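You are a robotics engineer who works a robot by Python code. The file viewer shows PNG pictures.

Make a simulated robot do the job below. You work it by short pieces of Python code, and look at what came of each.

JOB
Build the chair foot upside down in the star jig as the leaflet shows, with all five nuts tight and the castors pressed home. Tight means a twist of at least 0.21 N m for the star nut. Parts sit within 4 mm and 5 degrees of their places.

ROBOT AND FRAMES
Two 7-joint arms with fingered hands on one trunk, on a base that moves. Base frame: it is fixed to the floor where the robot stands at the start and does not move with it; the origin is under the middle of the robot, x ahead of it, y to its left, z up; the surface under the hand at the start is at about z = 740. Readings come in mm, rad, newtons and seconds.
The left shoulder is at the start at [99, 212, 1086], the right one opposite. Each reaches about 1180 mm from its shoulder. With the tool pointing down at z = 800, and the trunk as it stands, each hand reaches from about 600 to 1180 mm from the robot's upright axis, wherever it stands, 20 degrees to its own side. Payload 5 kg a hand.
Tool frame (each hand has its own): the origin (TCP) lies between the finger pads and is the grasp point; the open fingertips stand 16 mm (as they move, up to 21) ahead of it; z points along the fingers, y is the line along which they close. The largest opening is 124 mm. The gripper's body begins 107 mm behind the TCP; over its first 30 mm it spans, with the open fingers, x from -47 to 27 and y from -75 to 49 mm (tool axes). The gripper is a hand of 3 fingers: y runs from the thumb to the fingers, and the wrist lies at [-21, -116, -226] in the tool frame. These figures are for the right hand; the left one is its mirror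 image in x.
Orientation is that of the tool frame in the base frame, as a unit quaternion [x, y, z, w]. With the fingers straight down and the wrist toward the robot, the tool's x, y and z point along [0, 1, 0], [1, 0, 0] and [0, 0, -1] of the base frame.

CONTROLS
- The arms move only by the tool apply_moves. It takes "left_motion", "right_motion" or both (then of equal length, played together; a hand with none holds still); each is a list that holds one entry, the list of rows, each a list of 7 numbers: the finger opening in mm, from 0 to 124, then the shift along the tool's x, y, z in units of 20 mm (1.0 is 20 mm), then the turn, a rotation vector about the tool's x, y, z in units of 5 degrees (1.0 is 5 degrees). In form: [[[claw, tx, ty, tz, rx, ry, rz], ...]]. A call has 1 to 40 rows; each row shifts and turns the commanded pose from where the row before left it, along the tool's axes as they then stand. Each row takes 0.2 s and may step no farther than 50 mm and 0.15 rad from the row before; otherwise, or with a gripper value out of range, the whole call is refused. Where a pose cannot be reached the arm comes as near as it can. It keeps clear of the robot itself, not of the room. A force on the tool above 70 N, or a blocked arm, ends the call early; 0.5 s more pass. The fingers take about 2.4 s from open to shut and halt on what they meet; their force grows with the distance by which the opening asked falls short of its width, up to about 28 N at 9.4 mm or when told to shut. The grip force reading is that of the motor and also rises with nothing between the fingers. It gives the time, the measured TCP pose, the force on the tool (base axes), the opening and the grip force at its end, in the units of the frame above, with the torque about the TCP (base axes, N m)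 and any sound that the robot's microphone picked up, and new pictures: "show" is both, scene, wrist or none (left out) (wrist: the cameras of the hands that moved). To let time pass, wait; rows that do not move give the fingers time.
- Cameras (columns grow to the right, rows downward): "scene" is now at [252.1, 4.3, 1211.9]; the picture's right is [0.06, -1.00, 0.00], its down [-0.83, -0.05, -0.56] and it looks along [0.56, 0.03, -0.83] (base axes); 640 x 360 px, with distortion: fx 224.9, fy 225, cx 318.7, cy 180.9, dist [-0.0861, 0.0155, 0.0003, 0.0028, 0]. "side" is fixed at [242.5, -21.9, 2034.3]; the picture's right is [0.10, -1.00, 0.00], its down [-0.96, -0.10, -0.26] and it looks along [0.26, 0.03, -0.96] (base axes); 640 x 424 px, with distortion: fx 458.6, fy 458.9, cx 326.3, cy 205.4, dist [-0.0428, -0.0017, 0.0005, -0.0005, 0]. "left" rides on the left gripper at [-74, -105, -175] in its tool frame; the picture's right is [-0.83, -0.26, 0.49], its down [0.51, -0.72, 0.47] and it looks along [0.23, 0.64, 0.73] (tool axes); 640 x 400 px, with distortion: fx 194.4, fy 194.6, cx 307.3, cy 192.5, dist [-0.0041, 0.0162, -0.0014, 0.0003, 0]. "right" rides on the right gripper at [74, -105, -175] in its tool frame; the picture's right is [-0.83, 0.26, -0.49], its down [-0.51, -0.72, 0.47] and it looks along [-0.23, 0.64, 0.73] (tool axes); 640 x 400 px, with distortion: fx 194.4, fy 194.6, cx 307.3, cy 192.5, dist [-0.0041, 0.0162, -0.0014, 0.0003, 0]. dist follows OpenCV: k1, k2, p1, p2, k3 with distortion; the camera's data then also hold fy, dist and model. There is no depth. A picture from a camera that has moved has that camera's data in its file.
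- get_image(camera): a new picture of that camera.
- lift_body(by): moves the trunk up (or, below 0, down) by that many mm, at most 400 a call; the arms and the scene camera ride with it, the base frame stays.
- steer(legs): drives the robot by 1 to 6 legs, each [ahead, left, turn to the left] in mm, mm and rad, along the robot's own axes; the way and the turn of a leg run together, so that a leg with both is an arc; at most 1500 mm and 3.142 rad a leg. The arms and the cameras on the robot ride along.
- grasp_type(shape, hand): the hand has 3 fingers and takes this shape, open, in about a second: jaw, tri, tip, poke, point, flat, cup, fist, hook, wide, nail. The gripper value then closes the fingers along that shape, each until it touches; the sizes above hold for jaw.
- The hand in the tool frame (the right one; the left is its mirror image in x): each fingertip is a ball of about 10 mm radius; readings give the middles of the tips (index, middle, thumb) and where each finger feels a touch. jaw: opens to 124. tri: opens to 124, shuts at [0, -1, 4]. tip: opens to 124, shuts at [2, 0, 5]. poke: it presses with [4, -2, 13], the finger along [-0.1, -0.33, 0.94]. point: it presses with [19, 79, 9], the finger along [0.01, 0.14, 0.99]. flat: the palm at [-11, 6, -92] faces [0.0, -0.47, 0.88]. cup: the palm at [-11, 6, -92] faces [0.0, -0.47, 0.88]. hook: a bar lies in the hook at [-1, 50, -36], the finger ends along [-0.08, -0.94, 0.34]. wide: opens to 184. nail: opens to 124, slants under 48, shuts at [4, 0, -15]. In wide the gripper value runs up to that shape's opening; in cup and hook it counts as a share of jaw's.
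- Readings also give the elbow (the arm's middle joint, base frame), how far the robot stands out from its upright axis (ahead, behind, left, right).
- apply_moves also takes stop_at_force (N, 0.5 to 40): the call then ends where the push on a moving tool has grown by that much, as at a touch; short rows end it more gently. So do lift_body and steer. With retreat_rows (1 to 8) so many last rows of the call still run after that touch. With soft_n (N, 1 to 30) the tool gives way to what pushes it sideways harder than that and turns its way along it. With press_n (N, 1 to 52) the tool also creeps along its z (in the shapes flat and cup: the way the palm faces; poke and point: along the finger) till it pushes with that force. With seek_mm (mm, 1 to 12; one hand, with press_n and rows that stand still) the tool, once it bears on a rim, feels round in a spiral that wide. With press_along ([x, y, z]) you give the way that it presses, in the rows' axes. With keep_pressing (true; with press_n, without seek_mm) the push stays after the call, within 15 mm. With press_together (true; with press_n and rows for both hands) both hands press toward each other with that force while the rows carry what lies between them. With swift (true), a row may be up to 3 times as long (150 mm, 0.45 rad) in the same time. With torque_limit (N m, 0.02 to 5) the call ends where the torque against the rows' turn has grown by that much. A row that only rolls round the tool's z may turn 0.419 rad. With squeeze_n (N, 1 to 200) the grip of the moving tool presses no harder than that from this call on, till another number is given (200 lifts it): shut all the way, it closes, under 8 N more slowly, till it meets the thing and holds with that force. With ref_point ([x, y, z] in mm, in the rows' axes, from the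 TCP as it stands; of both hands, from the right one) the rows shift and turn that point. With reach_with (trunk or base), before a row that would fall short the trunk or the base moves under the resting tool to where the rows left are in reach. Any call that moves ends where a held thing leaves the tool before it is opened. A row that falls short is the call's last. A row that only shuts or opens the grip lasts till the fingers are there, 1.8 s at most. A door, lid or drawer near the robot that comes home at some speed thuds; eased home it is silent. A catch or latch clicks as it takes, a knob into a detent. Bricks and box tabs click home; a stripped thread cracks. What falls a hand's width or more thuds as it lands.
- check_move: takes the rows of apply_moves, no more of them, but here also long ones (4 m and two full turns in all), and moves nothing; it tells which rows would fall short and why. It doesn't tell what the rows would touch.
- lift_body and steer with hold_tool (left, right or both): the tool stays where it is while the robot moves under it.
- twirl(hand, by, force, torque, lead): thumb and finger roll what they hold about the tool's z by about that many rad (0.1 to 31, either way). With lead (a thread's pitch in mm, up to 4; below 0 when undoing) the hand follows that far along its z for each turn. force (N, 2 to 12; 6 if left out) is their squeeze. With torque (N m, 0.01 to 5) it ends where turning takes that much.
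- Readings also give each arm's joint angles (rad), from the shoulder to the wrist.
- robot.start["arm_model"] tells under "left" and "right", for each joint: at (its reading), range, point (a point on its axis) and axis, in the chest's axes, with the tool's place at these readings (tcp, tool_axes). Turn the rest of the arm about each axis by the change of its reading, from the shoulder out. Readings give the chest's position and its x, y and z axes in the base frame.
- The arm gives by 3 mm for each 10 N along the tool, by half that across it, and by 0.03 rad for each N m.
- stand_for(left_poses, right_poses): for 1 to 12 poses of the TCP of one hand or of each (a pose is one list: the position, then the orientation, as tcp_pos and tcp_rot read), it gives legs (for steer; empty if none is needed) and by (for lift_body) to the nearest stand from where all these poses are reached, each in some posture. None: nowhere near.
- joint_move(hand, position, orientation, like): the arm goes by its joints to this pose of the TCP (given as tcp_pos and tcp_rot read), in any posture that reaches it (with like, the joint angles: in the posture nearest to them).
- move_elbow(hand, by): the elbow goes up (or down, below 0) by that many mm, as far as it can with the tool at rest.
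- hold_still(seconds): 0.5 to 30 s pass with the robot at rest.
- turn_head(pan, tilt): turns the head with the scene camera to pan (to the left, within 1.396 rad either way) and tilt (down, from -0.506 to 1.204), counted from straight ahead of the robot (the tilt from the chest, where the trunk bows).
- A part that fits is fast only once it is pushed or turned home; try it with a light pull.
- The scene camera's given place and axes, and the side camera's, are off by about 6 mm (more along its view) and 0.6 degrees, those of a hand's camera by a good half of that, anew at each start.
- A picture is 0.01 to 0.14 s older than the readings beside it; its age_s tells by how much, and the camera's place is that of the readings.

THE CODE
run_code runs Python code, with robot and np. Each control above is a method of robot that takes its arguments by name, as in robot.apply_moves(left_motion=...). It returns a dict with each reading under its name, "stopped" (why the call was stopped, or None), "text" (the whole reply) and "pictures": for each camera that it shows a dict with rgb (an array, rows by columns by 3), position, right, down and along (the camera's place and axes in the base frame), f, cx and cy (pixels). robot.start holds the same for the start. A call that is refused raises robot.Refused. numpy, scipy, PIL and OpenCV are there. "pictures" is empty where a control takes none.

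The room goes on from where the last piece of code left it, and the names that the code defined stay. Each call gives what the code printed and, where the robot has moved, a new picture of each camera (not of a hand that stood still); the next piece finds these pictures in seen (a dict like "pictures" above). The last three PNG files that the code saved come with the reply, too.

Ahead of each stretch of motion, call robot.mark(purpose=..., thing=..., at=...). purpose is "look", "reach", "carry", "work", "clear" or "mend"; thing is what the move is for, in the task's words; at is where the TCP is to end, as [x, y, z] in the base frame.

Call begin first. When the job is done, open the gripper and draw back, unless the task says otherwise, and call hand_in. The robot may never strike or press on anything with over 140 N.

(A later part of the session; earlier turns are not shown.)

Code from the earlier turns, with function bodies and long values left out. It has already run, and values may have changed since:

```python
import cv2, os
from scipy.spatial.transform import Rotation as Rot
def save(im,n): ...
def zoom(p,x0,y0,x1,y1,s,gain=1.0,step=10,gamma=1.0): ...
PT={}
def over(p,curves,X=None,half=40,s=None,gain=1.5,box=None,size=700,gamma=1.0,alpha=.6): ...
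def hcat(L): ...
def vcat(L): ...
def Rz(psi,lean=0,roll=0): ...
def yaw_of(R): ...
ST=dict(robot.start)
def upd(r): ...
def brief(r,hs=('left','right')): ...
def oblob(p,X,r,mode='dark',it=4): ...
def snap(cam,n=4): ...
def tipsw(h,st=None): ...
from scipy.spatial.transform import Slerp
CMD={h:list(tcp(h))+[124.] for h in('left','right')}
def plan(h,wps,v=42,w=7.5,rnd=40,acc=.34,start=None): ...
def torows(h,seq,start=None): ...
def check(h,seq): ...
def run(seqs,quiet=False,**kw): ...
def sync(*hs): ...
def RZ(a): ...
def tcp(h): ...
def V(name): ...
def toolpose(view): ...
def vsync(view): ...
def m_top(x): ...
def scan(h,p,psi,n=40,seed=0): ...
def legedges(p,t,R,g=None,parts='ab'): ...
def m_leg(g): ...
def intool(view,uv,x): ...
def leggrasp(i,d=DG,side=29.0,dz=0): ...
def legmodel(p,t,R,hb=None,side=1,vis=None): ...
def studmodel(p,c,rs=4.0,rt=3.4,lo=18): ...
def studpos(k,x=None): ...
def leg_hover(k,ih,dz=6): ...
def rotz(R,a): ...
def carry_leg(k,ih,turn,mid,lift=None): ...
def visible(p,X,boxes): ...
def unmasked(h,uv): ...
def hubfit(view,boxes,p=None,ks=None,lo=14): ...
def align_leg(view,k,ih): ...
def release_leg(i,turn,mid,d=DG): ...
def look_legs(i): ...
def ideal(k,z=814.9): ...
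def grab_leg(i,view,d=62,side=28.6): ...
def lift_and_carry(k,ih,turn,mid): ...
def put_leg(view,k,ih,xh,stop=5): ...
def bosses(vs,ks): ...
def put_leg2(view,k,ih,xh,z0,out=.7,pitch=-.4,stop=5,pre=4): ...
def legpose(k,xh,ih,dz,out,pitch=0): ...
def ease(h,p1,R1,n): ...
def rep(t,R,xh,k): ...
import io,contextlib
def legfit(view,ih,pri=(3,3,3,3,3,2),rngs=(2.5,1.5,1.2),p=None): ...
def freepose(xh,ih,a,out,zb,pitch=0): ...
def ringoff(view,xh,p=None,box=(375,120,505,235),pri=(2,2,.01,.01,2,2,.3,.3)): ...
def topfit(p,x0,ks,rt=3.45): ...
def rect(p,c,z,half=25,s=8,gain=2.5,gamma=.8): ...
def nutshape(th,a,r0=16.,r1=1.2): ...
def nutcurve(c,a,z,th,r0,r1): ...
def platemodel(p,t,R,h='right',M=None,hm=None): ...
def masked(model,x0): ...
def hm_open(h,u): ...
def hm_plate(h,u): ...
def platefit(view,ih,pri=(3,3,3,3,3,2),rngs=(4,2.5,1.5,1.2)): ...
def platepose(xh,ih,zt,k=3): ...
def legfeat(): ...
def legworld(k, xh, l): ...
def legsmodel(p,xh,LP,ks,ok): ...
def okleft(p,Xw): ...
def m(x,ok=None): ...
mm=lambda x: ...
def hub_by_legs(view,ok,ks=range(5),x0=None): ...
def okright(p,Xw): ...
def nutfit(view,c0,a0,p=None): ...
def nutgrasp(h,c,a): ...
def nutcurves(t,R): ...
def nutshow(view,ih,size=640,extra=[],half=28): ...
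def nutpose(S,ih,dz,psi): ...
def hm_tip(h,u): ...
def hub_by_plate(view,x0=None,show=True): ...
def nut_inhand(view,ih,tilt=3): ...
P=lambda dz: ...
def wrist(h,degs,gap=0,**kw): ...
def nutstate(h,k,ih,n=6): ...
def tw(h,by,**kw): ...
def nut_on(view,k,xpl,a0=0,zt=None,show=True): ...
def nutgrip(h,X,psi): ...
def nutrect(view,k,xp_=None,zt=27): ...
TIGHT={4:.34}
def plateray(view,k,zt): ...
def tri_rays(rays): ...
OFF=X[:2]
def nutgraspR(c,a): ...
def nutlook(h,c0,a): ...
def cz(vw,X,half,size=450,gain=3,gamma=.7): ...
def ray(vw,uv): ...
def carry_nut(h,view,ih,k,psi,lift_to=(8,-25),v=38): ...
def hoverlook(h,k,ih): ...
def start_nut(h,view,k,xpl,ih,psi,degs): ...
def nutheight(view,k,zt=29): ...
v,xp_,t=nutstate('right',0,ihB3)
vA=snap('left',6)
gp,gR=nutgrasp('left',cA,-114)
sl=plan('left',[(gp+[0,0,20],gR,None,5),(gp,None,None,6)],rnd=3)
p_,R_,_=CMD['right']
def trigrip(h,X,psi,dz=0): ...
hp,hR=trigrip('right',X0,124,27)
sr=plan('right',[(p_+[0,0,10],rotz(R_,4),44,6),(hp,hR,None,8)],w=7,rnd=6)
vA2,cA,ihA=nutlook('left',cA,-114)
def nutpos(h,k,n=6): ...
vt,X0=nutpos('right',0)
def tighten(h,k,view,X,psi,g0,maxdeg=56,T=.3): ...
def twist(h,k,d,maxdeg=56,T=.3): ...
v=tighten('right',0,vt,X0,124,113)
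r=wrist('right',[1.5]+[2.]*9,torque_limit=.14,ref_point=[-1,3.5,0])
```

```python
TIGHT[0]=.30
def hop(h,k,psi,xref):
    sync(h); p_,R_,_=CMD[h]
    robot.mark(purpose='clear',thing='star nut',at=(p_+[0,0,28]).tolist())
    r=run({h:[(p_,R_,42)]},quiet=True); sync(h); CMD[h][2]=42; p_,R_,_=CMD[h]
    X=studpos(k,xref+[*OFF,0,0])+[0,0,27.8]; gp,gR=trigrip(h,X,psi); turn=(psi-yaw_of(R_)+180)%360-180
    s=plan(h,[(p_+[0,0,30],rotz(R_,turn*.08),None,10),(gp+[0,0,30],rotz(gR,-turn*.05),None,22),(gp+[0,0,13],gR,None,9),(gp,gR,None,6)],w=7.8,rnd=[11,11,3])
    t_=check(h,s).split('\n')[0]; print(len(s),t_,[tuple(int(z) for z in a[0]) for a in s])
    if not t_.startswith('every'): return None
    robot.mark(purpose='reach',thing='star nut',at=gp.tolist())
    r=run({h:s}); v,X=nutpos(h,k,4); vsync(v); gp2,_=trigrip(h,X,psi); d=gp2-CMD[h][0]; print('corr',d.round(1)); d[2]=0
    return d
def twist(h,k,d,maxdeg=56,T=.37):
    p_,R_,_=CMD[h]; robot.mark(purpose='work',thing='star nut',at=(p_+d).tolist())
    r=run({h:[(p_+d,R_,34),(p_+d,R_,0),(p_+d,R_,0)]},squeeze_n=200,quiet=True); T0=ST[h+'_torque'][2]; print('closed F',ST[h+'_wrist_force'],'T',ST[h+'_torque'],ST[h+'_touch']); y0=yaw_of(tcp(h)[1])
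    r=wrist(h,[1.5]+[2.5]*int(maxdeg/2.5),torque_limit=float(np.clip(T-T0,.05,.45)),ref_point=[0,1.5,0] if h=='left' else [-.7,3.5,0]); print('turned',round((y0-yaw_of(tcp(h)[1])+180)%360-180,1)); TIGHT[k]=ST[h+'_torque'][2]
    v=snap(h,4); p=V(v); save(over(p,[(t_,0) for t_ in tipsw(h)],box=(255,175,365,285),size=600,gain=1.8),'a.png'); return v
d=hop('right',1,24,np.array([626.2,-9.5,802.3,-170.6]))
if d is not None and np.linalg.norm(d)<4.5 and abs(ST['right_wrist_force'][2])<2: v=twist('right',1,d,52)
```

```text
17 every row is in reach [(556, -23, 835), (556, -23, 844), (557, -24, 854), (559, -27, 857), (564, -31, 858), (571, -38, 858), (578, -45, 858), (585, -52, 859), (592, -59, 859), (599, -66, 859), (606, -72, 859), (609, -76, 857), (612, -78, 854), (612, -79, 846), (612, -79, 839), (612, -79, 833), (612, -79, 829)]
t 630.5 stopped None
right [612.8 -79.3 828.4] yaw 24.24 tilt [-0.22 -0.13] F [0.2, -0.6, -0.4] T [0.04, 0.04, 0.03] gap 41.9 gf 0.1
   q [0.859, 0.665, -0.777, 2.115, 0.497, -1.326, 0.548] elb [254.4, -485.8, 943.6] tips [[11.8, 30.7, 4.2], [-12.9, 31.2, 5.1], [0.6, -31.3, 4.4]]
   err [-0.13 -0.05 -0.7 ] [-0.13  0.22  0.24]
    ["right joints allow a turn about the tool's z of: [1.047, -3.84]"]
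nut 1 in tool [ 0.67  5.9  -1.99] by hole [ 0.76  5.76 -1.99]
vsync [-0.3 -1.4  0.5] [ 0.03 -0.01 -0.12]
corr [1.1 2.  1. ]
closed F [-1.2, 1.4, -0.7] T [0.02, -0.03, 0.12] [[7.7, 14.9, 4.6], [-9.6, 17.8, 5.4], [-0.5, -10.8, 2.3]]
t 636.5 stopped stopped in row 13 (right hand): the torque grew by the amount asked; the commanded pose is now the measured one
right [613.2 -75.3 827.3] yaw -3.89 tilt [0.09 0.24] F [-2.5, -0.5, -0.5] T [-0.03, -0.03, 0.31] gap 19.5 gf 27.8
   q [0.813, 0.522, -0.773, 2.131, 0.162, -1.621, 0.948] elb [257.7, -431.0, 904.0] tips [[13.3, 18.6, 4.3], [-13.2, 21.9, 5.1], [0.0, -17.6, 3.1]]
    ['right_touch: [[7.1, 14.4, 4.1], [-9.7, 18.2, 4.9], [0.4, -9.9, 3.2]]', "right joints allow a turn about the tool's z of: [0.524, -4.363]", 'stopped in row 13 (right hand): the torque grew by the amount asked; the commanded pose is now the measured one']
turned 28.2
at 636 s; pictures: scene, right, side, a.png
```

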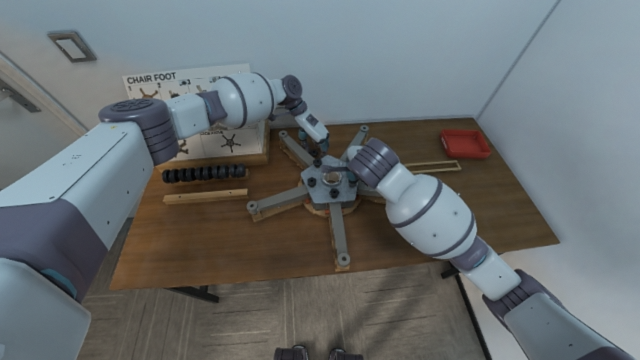

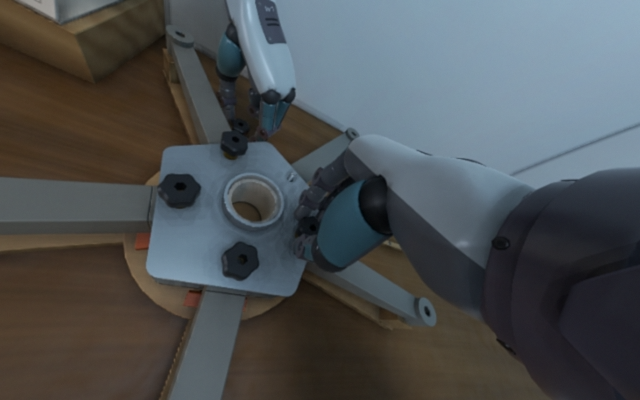

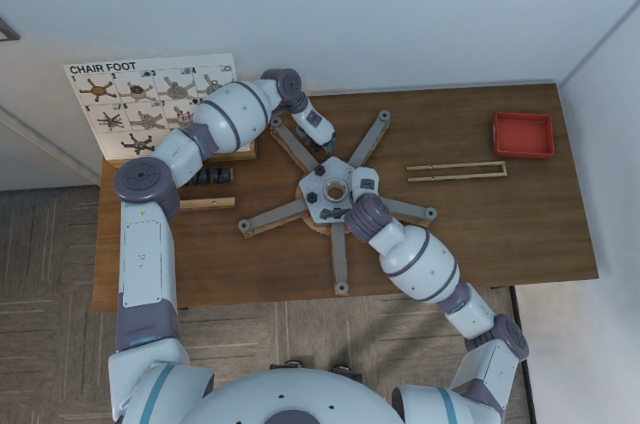

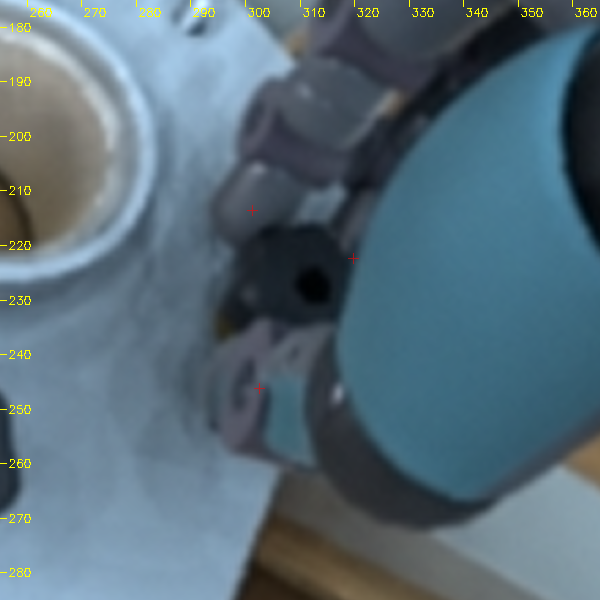

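```python
TIGHT[1]=.31
vA2,cA,ihA=nutlook('left',cA,-114)
sync('left'); sync('right'); pl_,Rl_,_=CMD['left']; pr_,Rr_,_=CMD['right']
robot.mark(purpose='reach',thing='star nut',at=pl_.tolist())
r=run({'left':[(pl_,Rl_,0)]*2,'right':[(pr_,Rr_,42)]*2},squeeze_n=10)
vA3=snap('left',6); t,R,ih_,im=nut_inhand(vA3,ihA,tilt=1); ihA2=(ih_[0],Rot.from_rotvec(np.radians([3,0,0]))*ihA[1]); print(ihA2[0]); save(hcat([im,nutshow(vA3,ihA,480)]),'a.png')
sync('right'); CMD['right'][2]=42; p_,R_,_=CMD['right']; park=np.array([520,-440,915.])
sr=plan('right',[(p_+[0,0,45],None,None,14),(park,Rz(15),70)],v=38,rnd=20)
XG2=np.array([627.6,-8.5,816.3,-170.55])
vsync(vA3); CMD['left'][2]=0; p_,R_,_=CMD['left']; pe,Re=nutpose(studpos(2,XG2),ihA2,4.5,-80)
sl=plan('left',[(p_+[0,0,14],None,None,8),(p_+[0,-3,104],rotz(R_,2),None,18),(pe+[14,16,24],rotz(Re,-3),None),(pe+[0,0,10],Re,None,16),(pe,Re,None,6)],v=26,rnd=[8,26,18,8])
print(len(sl),len(sr),[tuple(int(z) for z in a[0]) for a in sl])
K=max(len(sl),len(sr)); t_=robot.check_move(left_motion=[torows('left',sl+[sl[-1]]*(K-len(sl)))],right_motion=[torows('right',sr+[sr[-1]]*(K-len(sr)))])['text']; print(t_.split('\n')[0])
```

```text
left nut in tool [-1.21 -1.72 -2.24] [775.9  62.8 765.8]
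t 638.5 stopped None
left [776.3  59.7 763. ] yaw -113.90 tilt [-0.14 -0.09] F [0.5, -0.1, 0.0] T [0.02, 0.01, 0.03] gap 28.8 gf 10.1
   q [1.628, 0.424, -1.609, 1.021, 2.077, -1.194, -1.597] elb [484.7, 375.9, 1131.8] tips [[-2.2, 21.2, 4.3], [12.2, -4.2, -70.4], [0.1, -26.4, 2.8]]
right [613.5 -75.2 827.4] yaw -4.46 tilt [0.08 0.08] F [-0.3, 0.7, 0.3] T [-0.01, 0.01, 0.0] gap 43.6 gf 0.0
   q [0.813, 0.518, -0.771, 2.131, 0.159, -1.63, 0.951] elb [256.3, -424.7, 903.0] tips [[12.2, 30.9, 5.2], [-12.3, 31.1, 4.8], [0.8, -31.5, 2.8]]
   err [ 0.   0.1 -0.2] [0. 0. 0.]
   err [0.3 0.1 0.1] [-0.16  0.01 -0.57]
    ['left_touch: [[-0.4, 13.9, 4.7], -, [-2.6, -17.7, 3.2]]', "left joints allow a turn about the tool's z of: [1.571, -0.873]", "right joints allow a turn about the tool's z of: [0.524, -4.363]"]
efit n 17 med 0.09 out 0 x [ 0.01  0.56 -0.07 -2.84  0.12] sd [0.17 0.18 0.94 0.76 0.12]
[-1.2069675  -1.16593705 -2.23685157]
vsync [0.  1.2 0.3] [ 0.05 -0.02 -0.  ]
16 16 [(776, 60, 767), (776, 60, 775), (776, 60, 785), (776, 60, 802), (776, 59, 819), (776, 58, 837), (774, 56, 854), (767, 47, 865), (751, 28, 867), (734, 9, 868), (718, -9, 868), (706, -23, 866), (697, -34, 860), (692, -39, 854), (691, -40, 848), (691, -40, 844)]
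every row is in reach
at 638 s; pictures: scene, right, left, side, a.png
```

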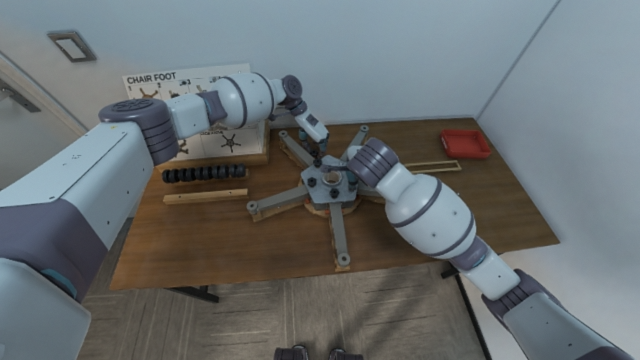

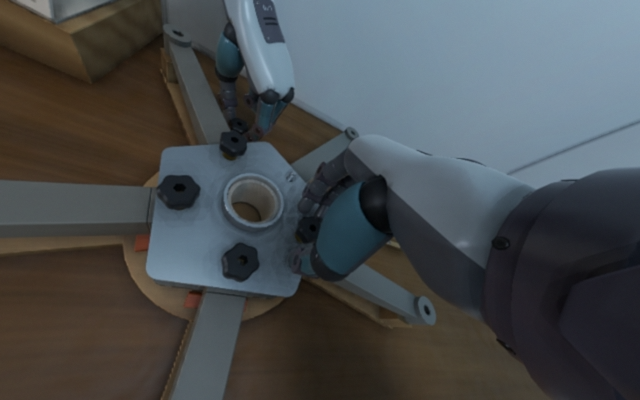

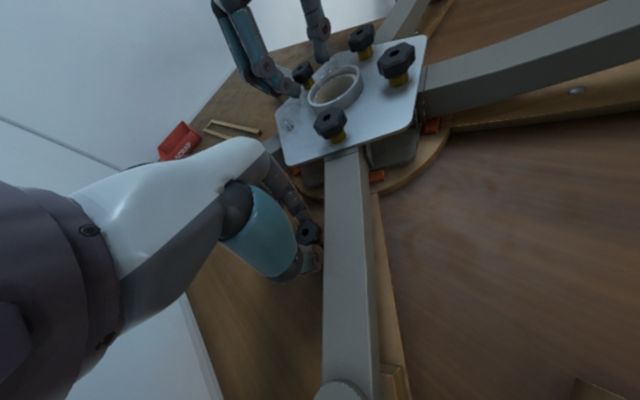

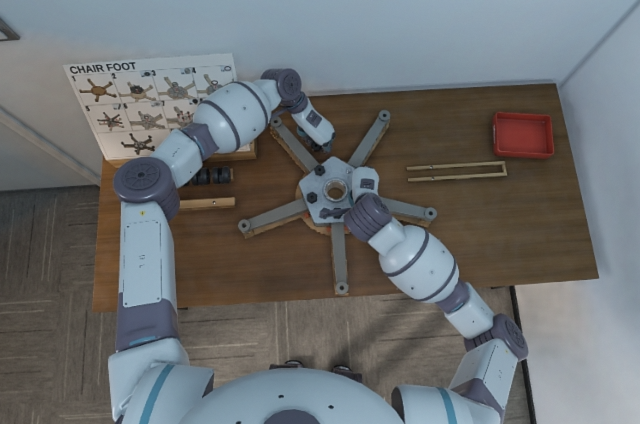

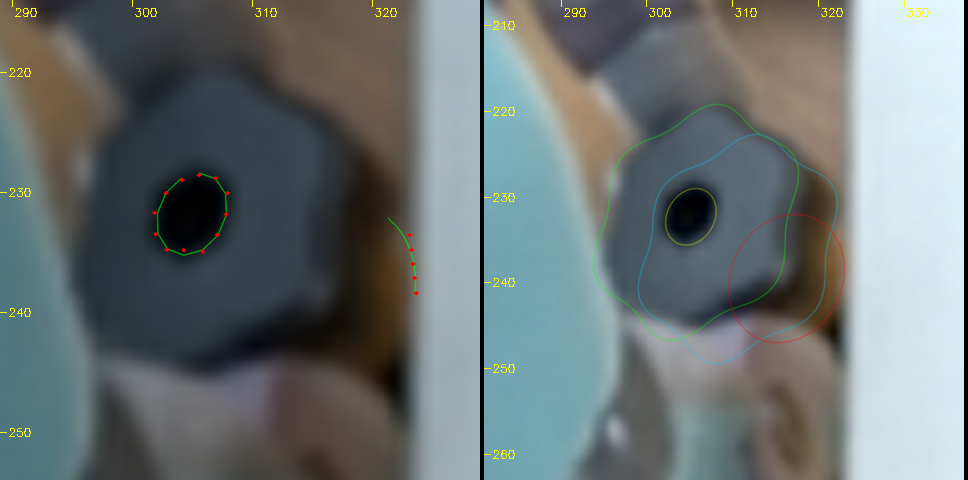

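```python
robot.mark(purpose='carry',thing='star nut',at=pe.tolist())
r=run({'left':sl,'right':sr}); vh,xq,ih_=hoverlook('left',2,ihA2)
```

```text
t 642.7 stopped None
left [690.8 -41.7 844.7] yaw -80.01 tilt [ 0.39 -3.18] F [-0.3, -0.6, -0.6] T [0.01, -0.04, -0.02] gap 28.4 gf 9.6
   q [1.789, 0.588, -1.78, 1.648, 1.716, -0.618, -0.496] elb [469.4, 448.6, 1199.8] tips [[-2.2, 21.2, 4.3], [11.6, -2.7, -71.2], [-1.3, -24.3, 2.8]]
right [ 520.5 -440.8  915.4] yaw 14.79 tilt [0. 0.] F [-0.7, 0.3, 0.0] T [-0.01, 0.02, 0.02] gap 67.8 gf 0.1
   q [0.269, 1.881, -0.44, 2.225, 0.84, -0.386, 0.904] elb [113.5, -669.6, 1407.3] tips [[11.8, 45.1, 4.7], [-12.4, 44.0, 4.8], [-1.0, -45.0, 3.7]]
   err [-0.83 -0.86  0.07] [-0.15  0.05 -0.02]
   err [ 0.5 -0.8  0.4] [ 0.    0.   -0.21]
    ['left_touch: [[-1.1, 14.3, 5.2], -, [-3.8, -16.6, 3.1]]', "left joints allow a turn about the tool's z of: [2.618, -0.175]", "right joints allow a turn about the tool's z of: [1.571, -6.283]"]
efit n 66 med 0.11 out 1 x [ 626.97   -8.63  802.39 -170.86    0.36   -0.81] sd [0.06 0.05 0.14 0.06 0.08 0.34]
efit n 19 med 0.10 out 0 x [-0.57 -0.2  -0.03 -0.64  0.07] sd [0.17 0.17 1.06 0.57 0.12]
top [-1.78 -1.37 -2.24] foot [-2.03 -2.75 23.73]
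stud - foot [ 1.85  1.4  -4.29]
at 643 s; pictures: scene, right, left, side, a.png
```

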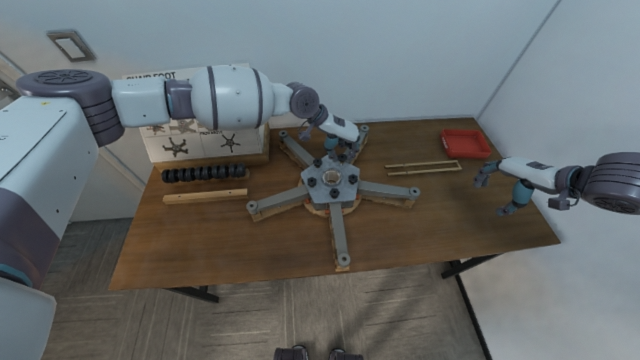

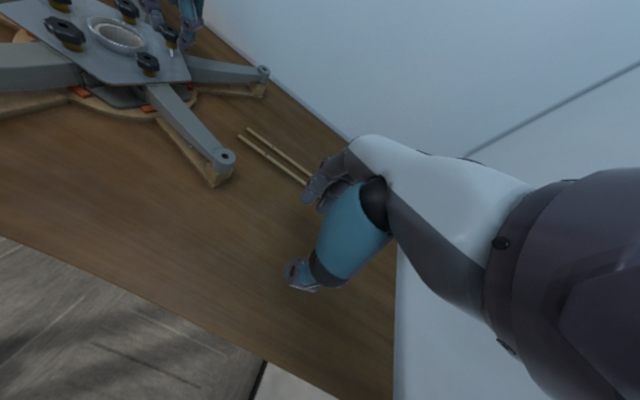

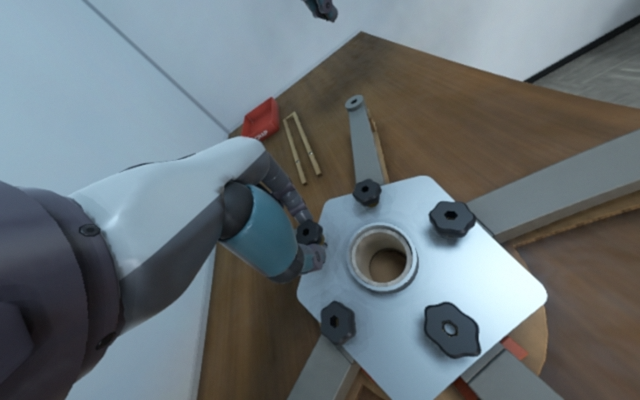

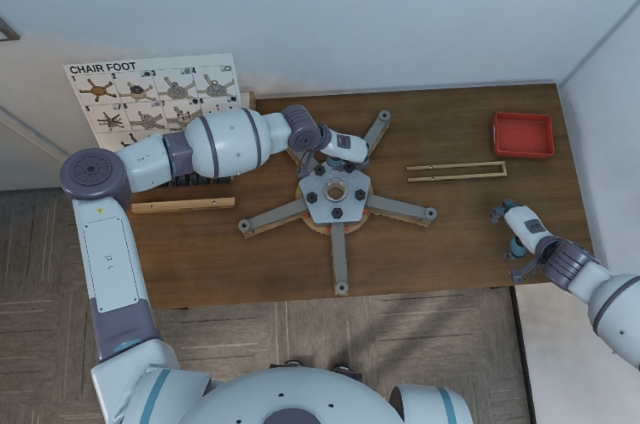

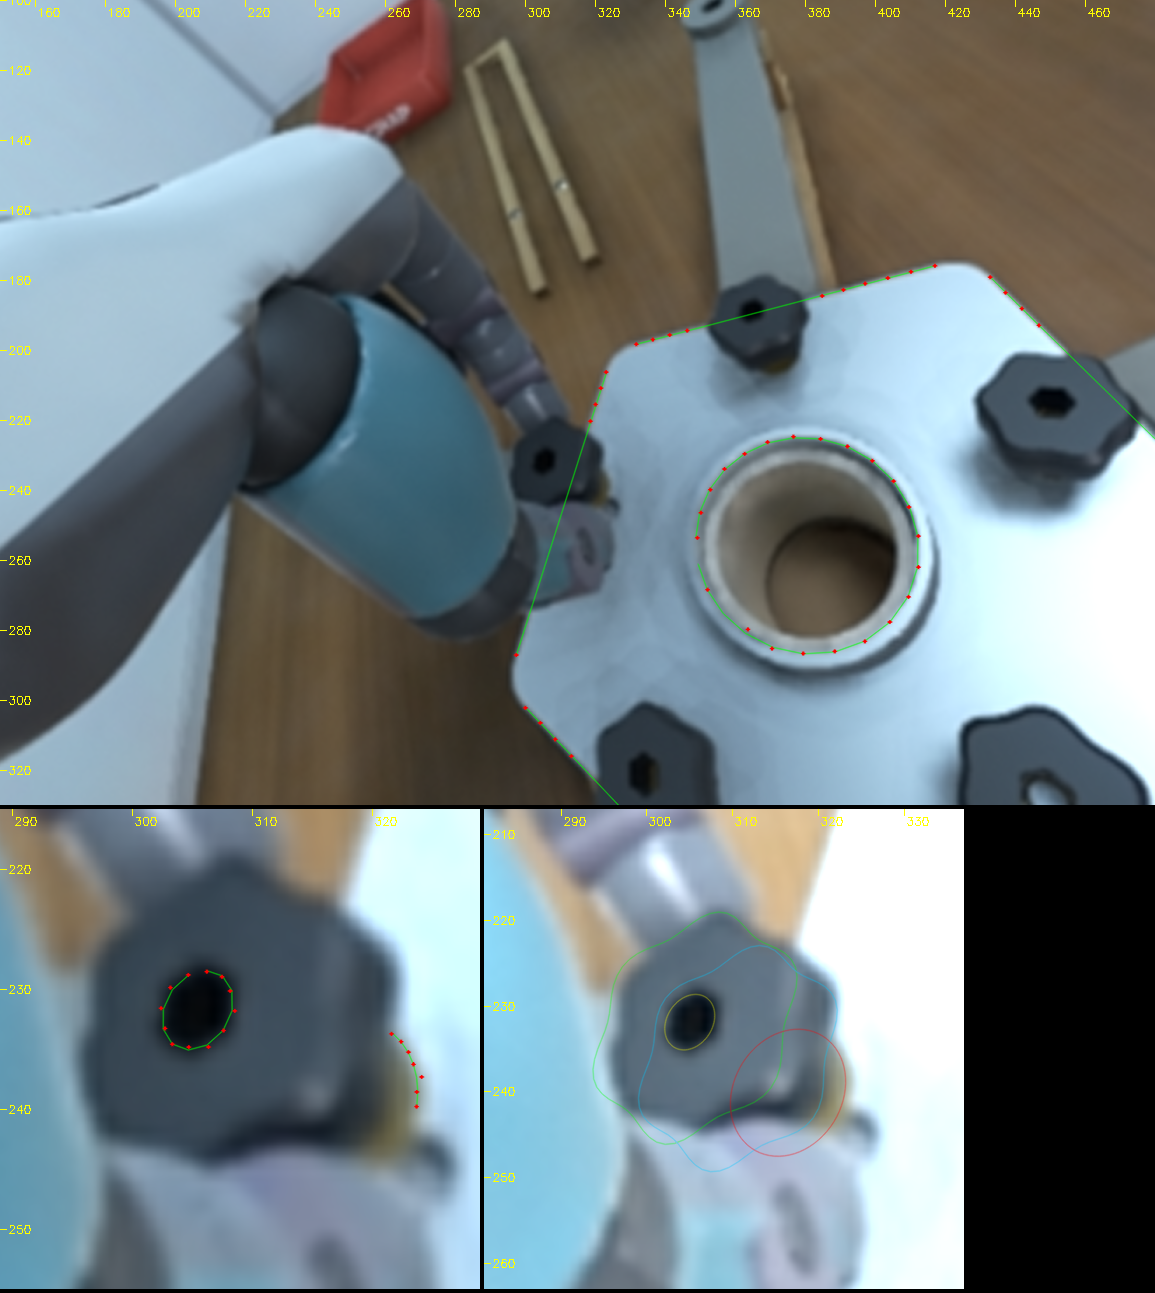

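```python
ihA3=(ih_[0],Slerp([0,1],Rot.concatenate([ihA2[1],ih_[1]]))(.5))
v,xp_,t=start_nut('left',vh,2,xq,ihA3,-80,[0,0,0,2,4,5,6,6,6,6,5,3]); hh=nutheight(v,2,33)
if hh<34.5:
    r=tw('left',31,lead=1.25,torque=.07,force=6)
    v,xp_,t=nutstate('left',2,ihA3); nutheight(v,2)
```

```text
vsync [ 0.2 -0.5 -0.5] [-0.16  0.04  0.12]
gf 9.7 F [-0.5, 0.8, 0.8]
t 646.7 stopped None
left [692.9 -41.7 831.9] yaw -123.36 tilt [-1.26 -2.61] F [1.2, -2.4, 2.0] T [0.04, -0.04, 0.06] gap 26.5 gf 10.3
   q [1.67, 0.426, -1.581, 1.321, 2.037, -1.196, -1.442] elb [491.8, 375.4, 1146.4] tips [[-2.2, 21.2, 4.3], [11.6, -2.7, -71.2], [-0.9, -23.4, 3.1]]
sank 10.0
efit n 67 med 0.13 out 0 x [ 626.58   -8.18  802.38 -170.85    0.03    0.28] sd [0.08 0.05 0.18 0.07 0.12 0.27]
efit n 19 med 0.05 out 0 x [-0.18  1.96  2.63 -0.46  0.2 ] sd [0.15 0.16 1.21 0.53 0.11]
top rel. stud tip [ 0.99 -0.82 17.47] tilt [-1.2 -2.5] ih [-1.95  0.59 -2.24]
nut 2 top over plate 33.29 miss 0.04 slope 0.82
t 698.2 stopped the twist at the wrist rose to the torque asked for
left [691.4 -40.2 826.9] yaw -123.14 tilt [-1.26 -2.61] F [0.1, -0.3, 0.6] T [-0.01, 0.01, 0.01] gap 27.0 gf 0.0
   q [1.665, 0.422, -1.583, 1.316, 2.033, -1.194, -1.443] elb [488.2, 376.8, 1145.0] tips [[-11.3, 24.0, 4.9], [11.8, -3.2, -61.2], [7.9, -23.8, 3.7]]
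    ['fingers rolled: 17.925', 'strokes: 26', 'stopped: the twist at the wrist rose to the torque asked for']
efit n 66 med 0.11 out 1 x [ 627.33   -7.88  802.5  -170.75    0.05    0.22] sd [0.08 0.06 0.16 0.07 0.13 0.26]
efit n 19 med 0.08 out 0 x [ 0.25  1.99  3.09 -0.4   0.14] sd [0.17 0.18 1.26 0.57 0.13]
top rel. stud tip [ 0.95 -0.71 12.85] tilt [-1.5 -3. ] ih [-1.53  0.62 -2.24]
nut 2 top over plate 28.49 miss 0.13 slope 0.82
at 698 s; pictures: scene, left, side, a.png
```

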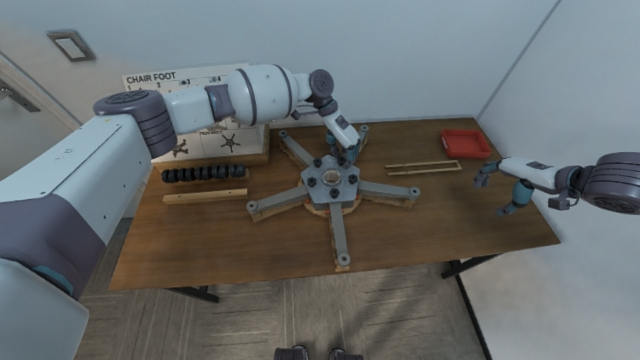

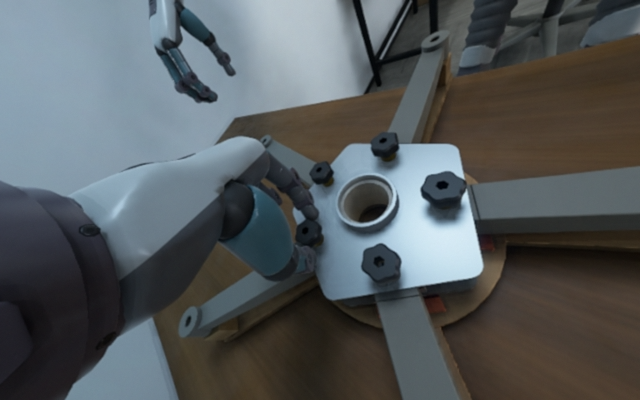

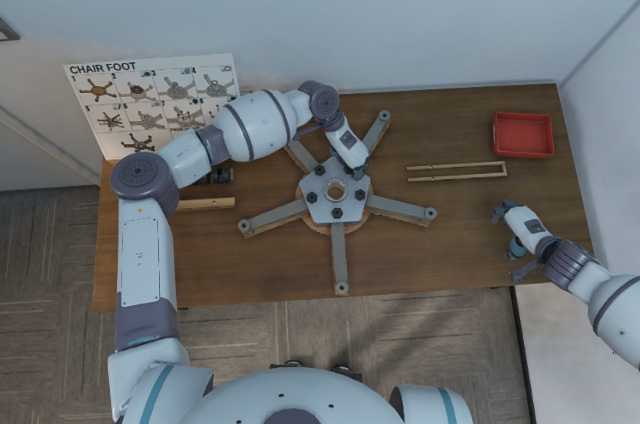

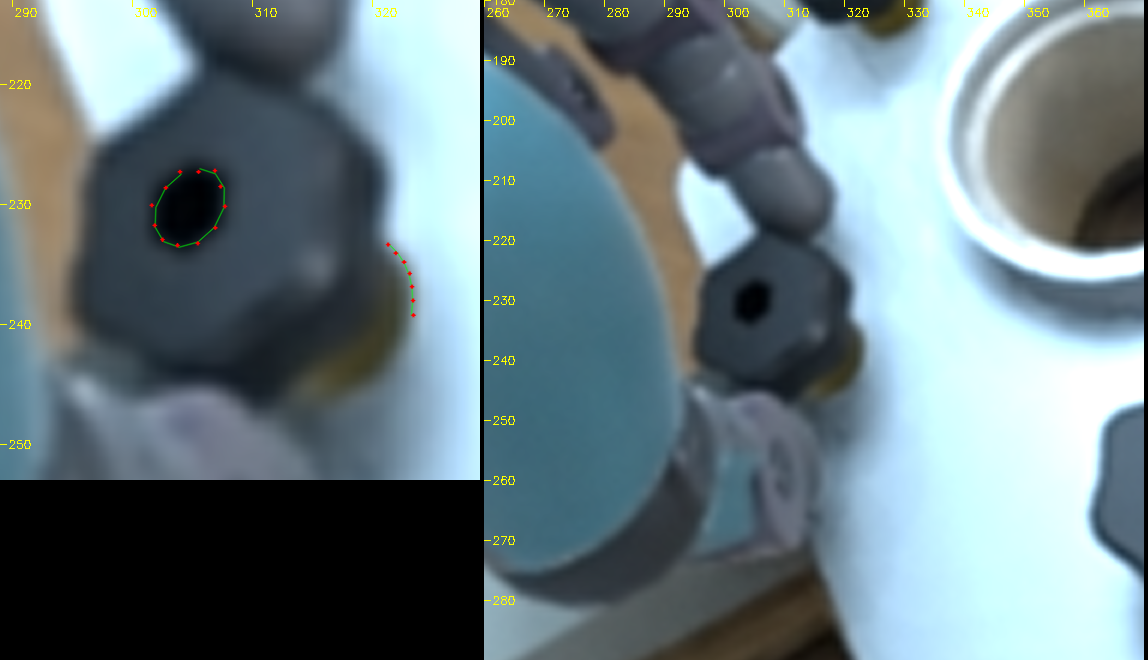

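```python
NUTON={0,1,2,3,4}
vsync(v); CMD['left'][2]=27; p_,R_,_=CMD['left']; X2=studpos(2,xp_+[*OFF,0,0])+[0,0,27.8]
hp,hR=trigrip('left',X2,-97,27)
sl=[(p_+[0,0,1],R_,38),(p_+[0,0,3],R_,43)]
sl+=plan('left',[(p_+[0,0,12],rotz(R_,4),44,6),(hp,hR,None,8)],w=7,rnd=6,start=sl[-1])
robot.mark(purpose='reach',thing='star nut',at=trigrip('left',X2,-97)[0].tolist())
r=run({'left':sl}); r=robot.grasp_type(shape='tri',hand='left'); upd(r); sync('left')
vt,X2=nutpos('left',2)
v=tighten('left',2,vt,X2,-97,118,maxdeg=56,T=.37)
```

```text
vsync [ 0.9 -0.3  0.2] [ 0.14  0.06 -0.  ]
t 701.5 stopped None
left [690.9 -36.8 854.1] yaw -97.00 tilt [-0.22  0.13] F [0.1, 0.8, 0.0] T [0.0, 0.02, 0.02] gap 40.6 gf 0.2
   q [1.73, 0.539, -1.644, 1.541, 1.857, -0.899, -0.88] elb [479.2, 427.7, 1177.0] tips [[-0.7, 31.1, 4.9], [12.3, -3.4, -56.7], [-0.4, -33.3, 3.9]]
   err [-0.26  0.65 -1.7 ] [0.13 0.22 0.  ]
    ["left joints allow a turn about the tool's z of: [2.443, -3.316]"]
nut 2 in tool [-0.1   2.21 24.78] by hole [-0.36  2.42 24.78]
vsync [ 0.6 -0.7  1.5] [-0.05 -0.03  0.04]
nut 2 in tool [-0.34  0.54 -0.49] by hole [-0.45  1.1  -0.5 ]
vsync [-0.8  0.6  0.7] [ 0.08 -0.17 -0.2 ]
corr [-0.3  0.7  0. ] F [0.8, -0.3, -0.1]
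closed F [-1.4, -1.8, 0.1] T [-0.04, 0.01, -0.02] [[-8.4, 12.5, 5.3], [10.5, 12.9, 4.1], [0.9, -12.9, 2.5]]
t 713.4 stopped stopped in row 21 (left hand): the torque grew by the amount asked; the commanded pose is now the measured one
left [691.7 -37.7 829.1] yaw -143.49 tilt [-0.1 -0.2] F [-0.1, 2.3, -0.1] T [-0.01, -0.01, 0.33] gap 19.5 gf 27.6
   q [1.698, 0.33, -1.611, 1.216, 2.025, -1.414, -1.717] elb [505.1, 332.6, 1154.0] tips [[-12.0, 17.2, 4.9], [12.7, 19.1, 3.9], [-1.3, -20.6, 2.5]]
    ['left_touch: [[-8.8, 12.1, 5.5], [10.8, 12.7, 4.4], [2.1, -13.2, 2.8]]', "left joints allow a turn about the tool's z of: [1.571, -4.189]", 'stopped in row 21 (left hand): the torque grew by the amount asked; the commanded pose is now the measured one']
turned 46.5
at 713 s; pictures: scene, left, side, a.png
```

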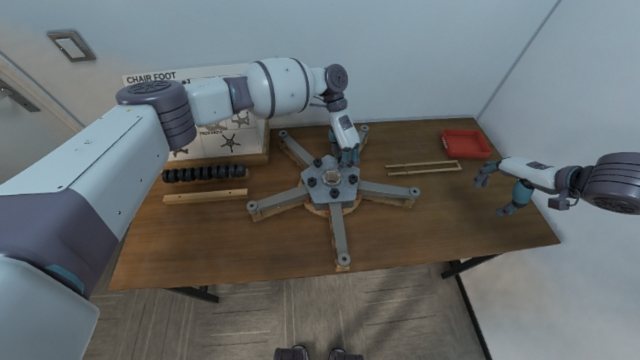

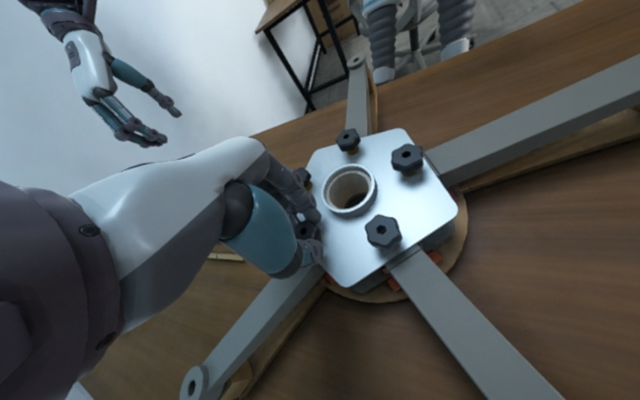

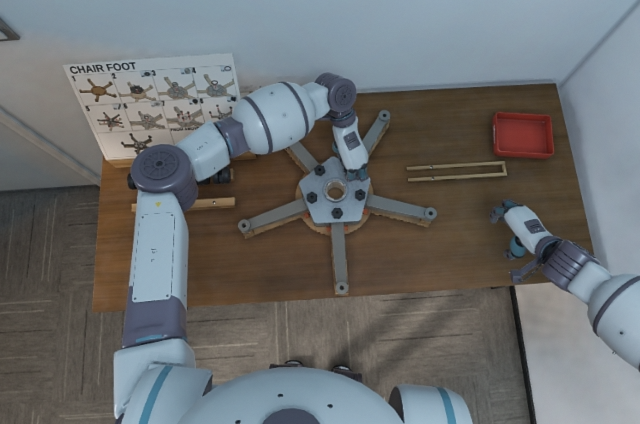

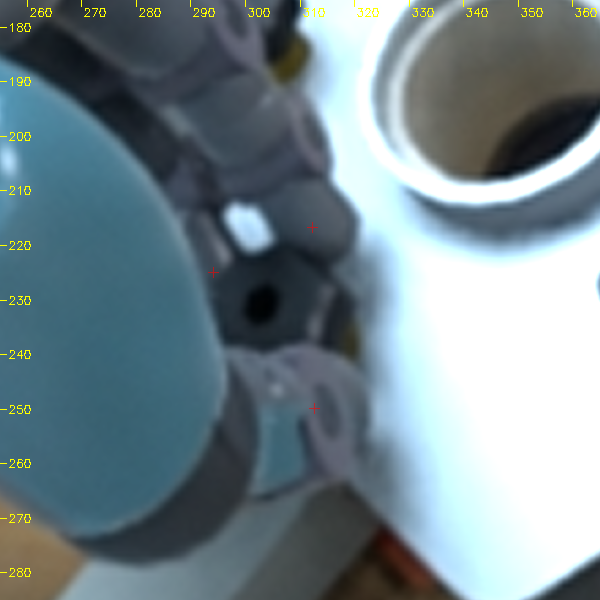

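```python
TIGHT[2]=.33
d=hop('left',3,-22,np.array([626.8,-8.0,802.3,-170.7]))
if d is not None and np.linalg.norm(d)<4.5 and abs(ST['left_wrist_force'][2])<2: v=twist('left',3,d,60)
```

```text
22 every row is in reach [(691, -38, 833), (691, -38, 842), (691, -37, 852), (690, -34, 857), (690, -30, 858), (689, -24, 859), (687, -18, 858), (686, -12, 858), (685, -6, 858), (684, 0, 858), (683, 5, 858), (681, 11, 858), (680, 17, 858), (679, 23, 858), (678, 29, 858), (677, 35, 858), (676, 38, 857), (675, 42, 853), (675, 42, 844), (675, 42, 839), (675, 42, 833), (675, 42, 828)]
t 719.6 stopped None
left [675.5  42.3 829.2] yaw -22.02 tilt [-0.06  0.1 ] F [0.2, 0.8, -0.2] T [0.02, 0.03, 0.0] gap 41.3 gf 0.1
   q [1.651, 0.735, -1.681, 1.958, 0.635, -1.009, 1.115] elb [417.0, 505.1, 1156.5] tips [[-12.1, 29.5, 5.1], [13.1, 30.2, 5.3], [-0.4, -32.1, 2.9]]
   err [-0.28 -0.46  0.6 ] [ 0.1   0.06 -0.02]
    ["left joints allow a turn about the tool's z of: [3.665, -2.094]"]
nut 3 in tool [-0.27  1.44 -0.88] by hole [-0.22  1.65 -0.88]
vsync [ 0.4 -1.9 -0.3] [0.01 0.17 0.02]
corr [-0.  -0.2 -0.6]
closed F [1.2, -0.5, -0.2] T [0.02, 0.01, 0.02] [[-9.8, 14.2, 5.4], [8.5, 13.1, 4.2], [-2.1, -12.1, 3.3]]
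t 730.4 stopped stopped in row 24 (left hand): the torque grew by the amount asked; the commanded pose is now the measured one
left [676.4  42.5 829.2] yaw -76.45 tilt [ 0.03 -0.23] F [-0.1, 0.0, -0.4] T [-0.04, -0.01, 0.3] gap 19.2 gf 28.0
   q [1.81, 0.723, -1.84, 1.723, 1.684, -0.611, -0.48] elb [434.3, 498.4, 1211.3] tips [[-11.6, 20.7, 4.5], [13.3, 17.2, 4.1], [-0.7, -18.7, 2.6]]
    ['left_touch: [[-11.0, 14.9, 4.8], [8.4, 13.2, 3.4], [-1.6, -11.9, 2.6]]', "left joints allow a turn about the tool's z of: [2.793, -0.175]", 'stopped in row 24 (left hand): the torque grew by the amount asked; the commanded pose is now the measured one']
turned 54.4
at 730 s; pictures: scene, left, side, a.png
```

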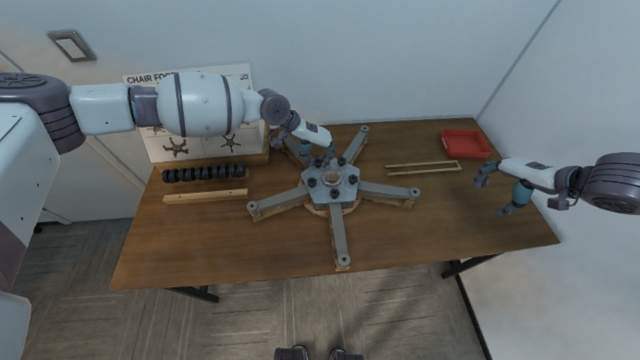

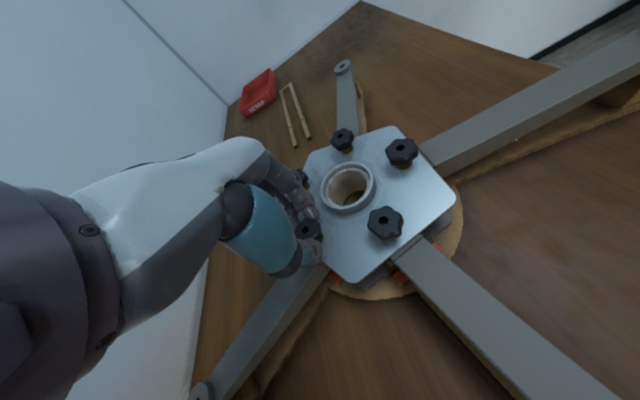

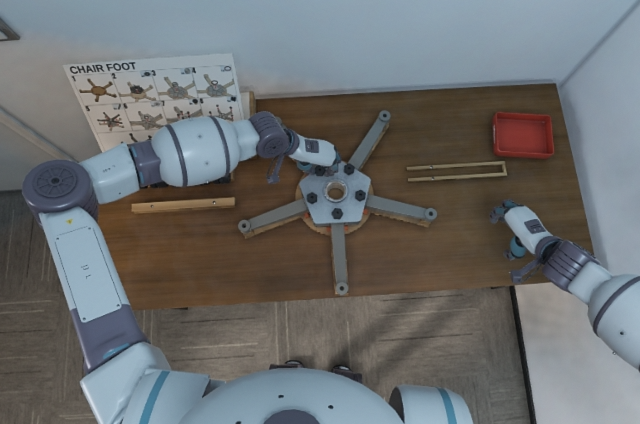

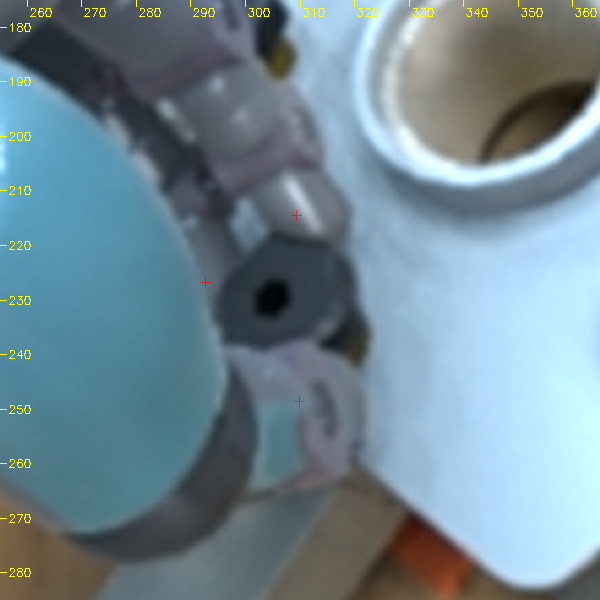

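```python
TIGHT[3]=.30
# castor frame: origin at axle middle, x = toward the stem side (about +9.4 deg), y = axle, z up
CM=dict(R=25.,wo=24.,wi=6.)
def wcirc(y,r,a0=0,a1=360,n=49):
    t=np.radians(np.linspace(a0,a1,n)); return np.stack([r*np.cos(t),y+0*t,r*np.sin(t)],1),np.stack([-np.sin(t),0*t,np.cos(t)],1)
A0=9.4; C0=np.array([647.8,298.5,801.6])+RZ(A0).apply([0,24,0])
def cpos(i,c0=None,pitch=60,a=A0): return (C0 if c0 is None else c0)+RZ(a).apply([0,pitch*i,0])
def ccurves(t,R,M=None):
    M=M or CM; return [(t+R.apply(wcirc(y,M['R'])[0]),j) for y,j in((-M['wo'],1),(-M['wi'],2),(M['wi'],2),(M['wo'],1))]
def cshow(vw,X,half,cur,size=450,gain=3,gamma=.7):
    im=over(V(vw),cur,X=np.array(X,float),half=half,size=size,gain=gain,gamma=gamma,alpha=.45); cv2.putText(im,vw,(size-110,size-10),0,.6,(0,255,0),1); return im
cur=[c for i in range(5) for c in ccurves(cpos(i),RZ(A0))]
L=[('right90',0,50),('left101',0,40),('left15',0,50),('left19',0,60),('left53',2,70),('left118',0,60),('left0',2,60),('left76',3.5,70),('left48',.5,70)]
T=[cshow(vw,cpos(i)-[0,0,15],h_,cur) for vw,i,h_ in L]
save(vcat([hcat(T[i:i+3]) for i in(0,3,6)]),'a.png')
```

```text
at 730 s; pictures: a.png
```

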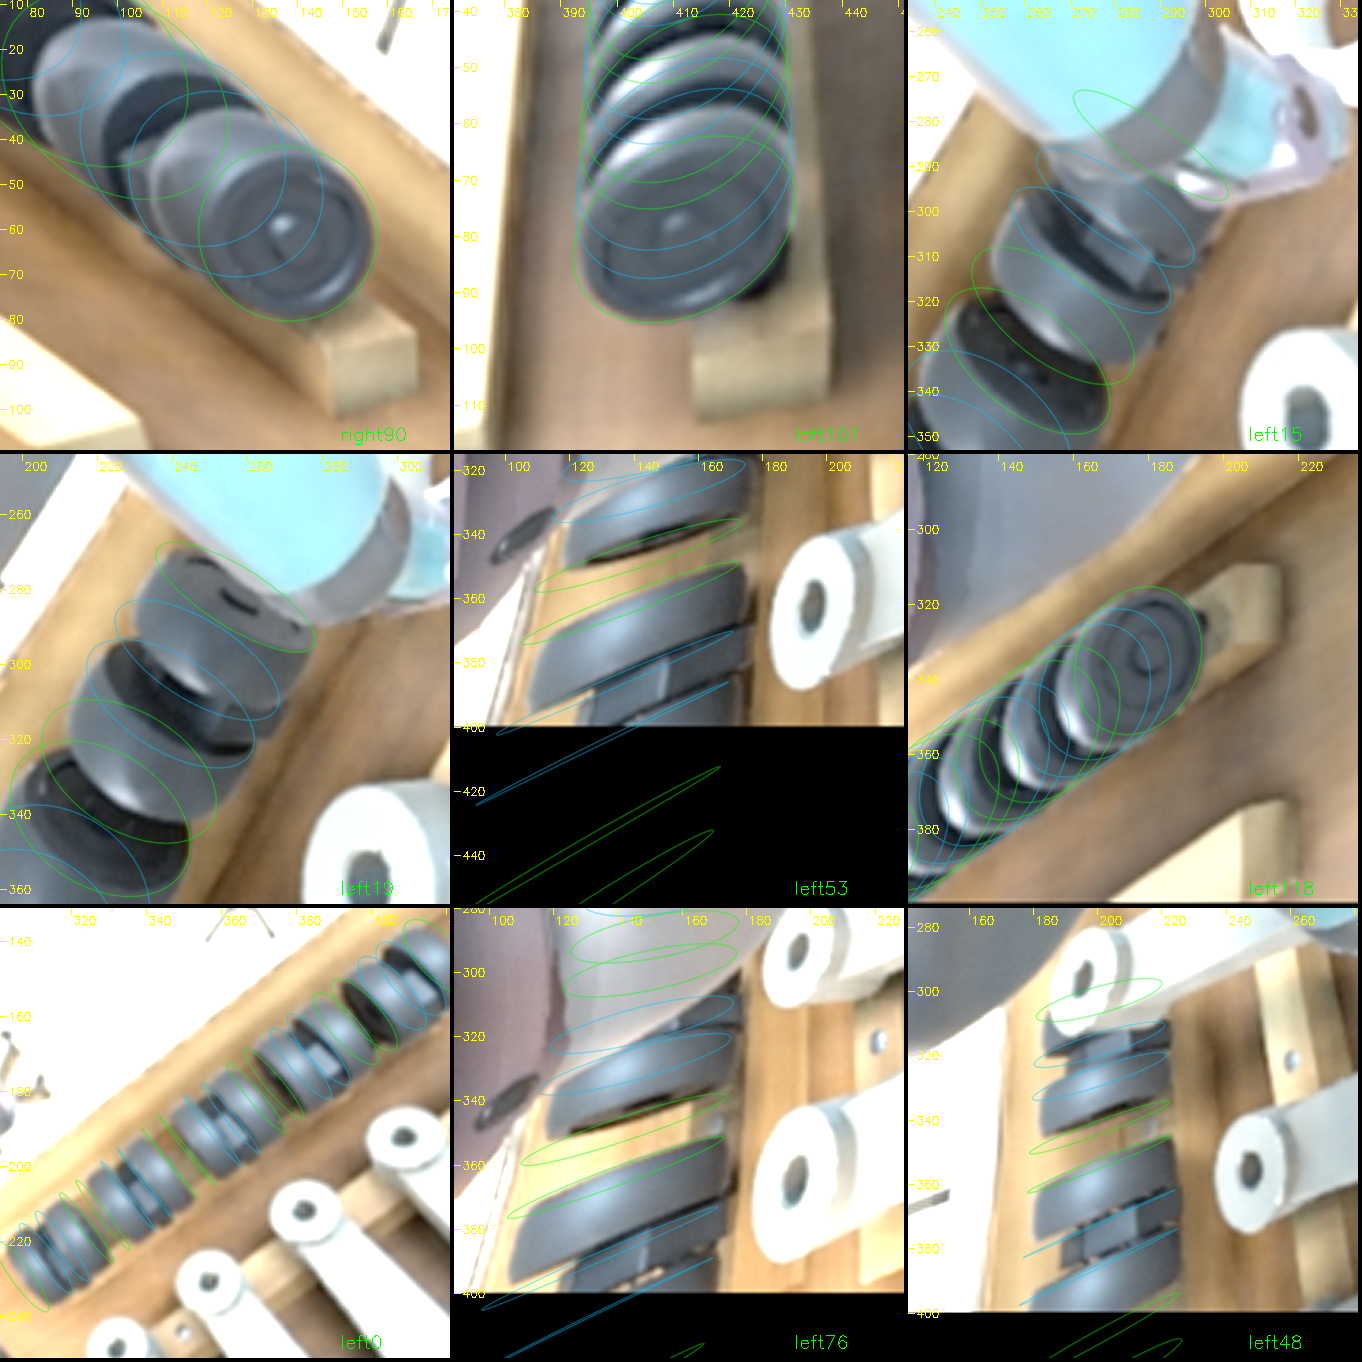

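```python
# find the leaflet's plane from two views, then flatten the nearest pictures of it
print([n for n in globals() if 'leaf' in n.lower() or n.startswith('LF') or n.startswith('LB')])
T=[]
for vw,box in [('left93',(120,60,260,170)),('left114',(110,70,250,180)),('left84',(120,90,240,184)),('left0',(150,20,400,216))]:
    q=V(vw); T.append(zoom(q,*box,700/(box[2]-box[0]),1.2))
save(vcat([hcat(T[:2]),hcat(T[2:])]),'a.png')
```

```text
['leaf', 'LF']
at 730 s; pictures: a.png
```

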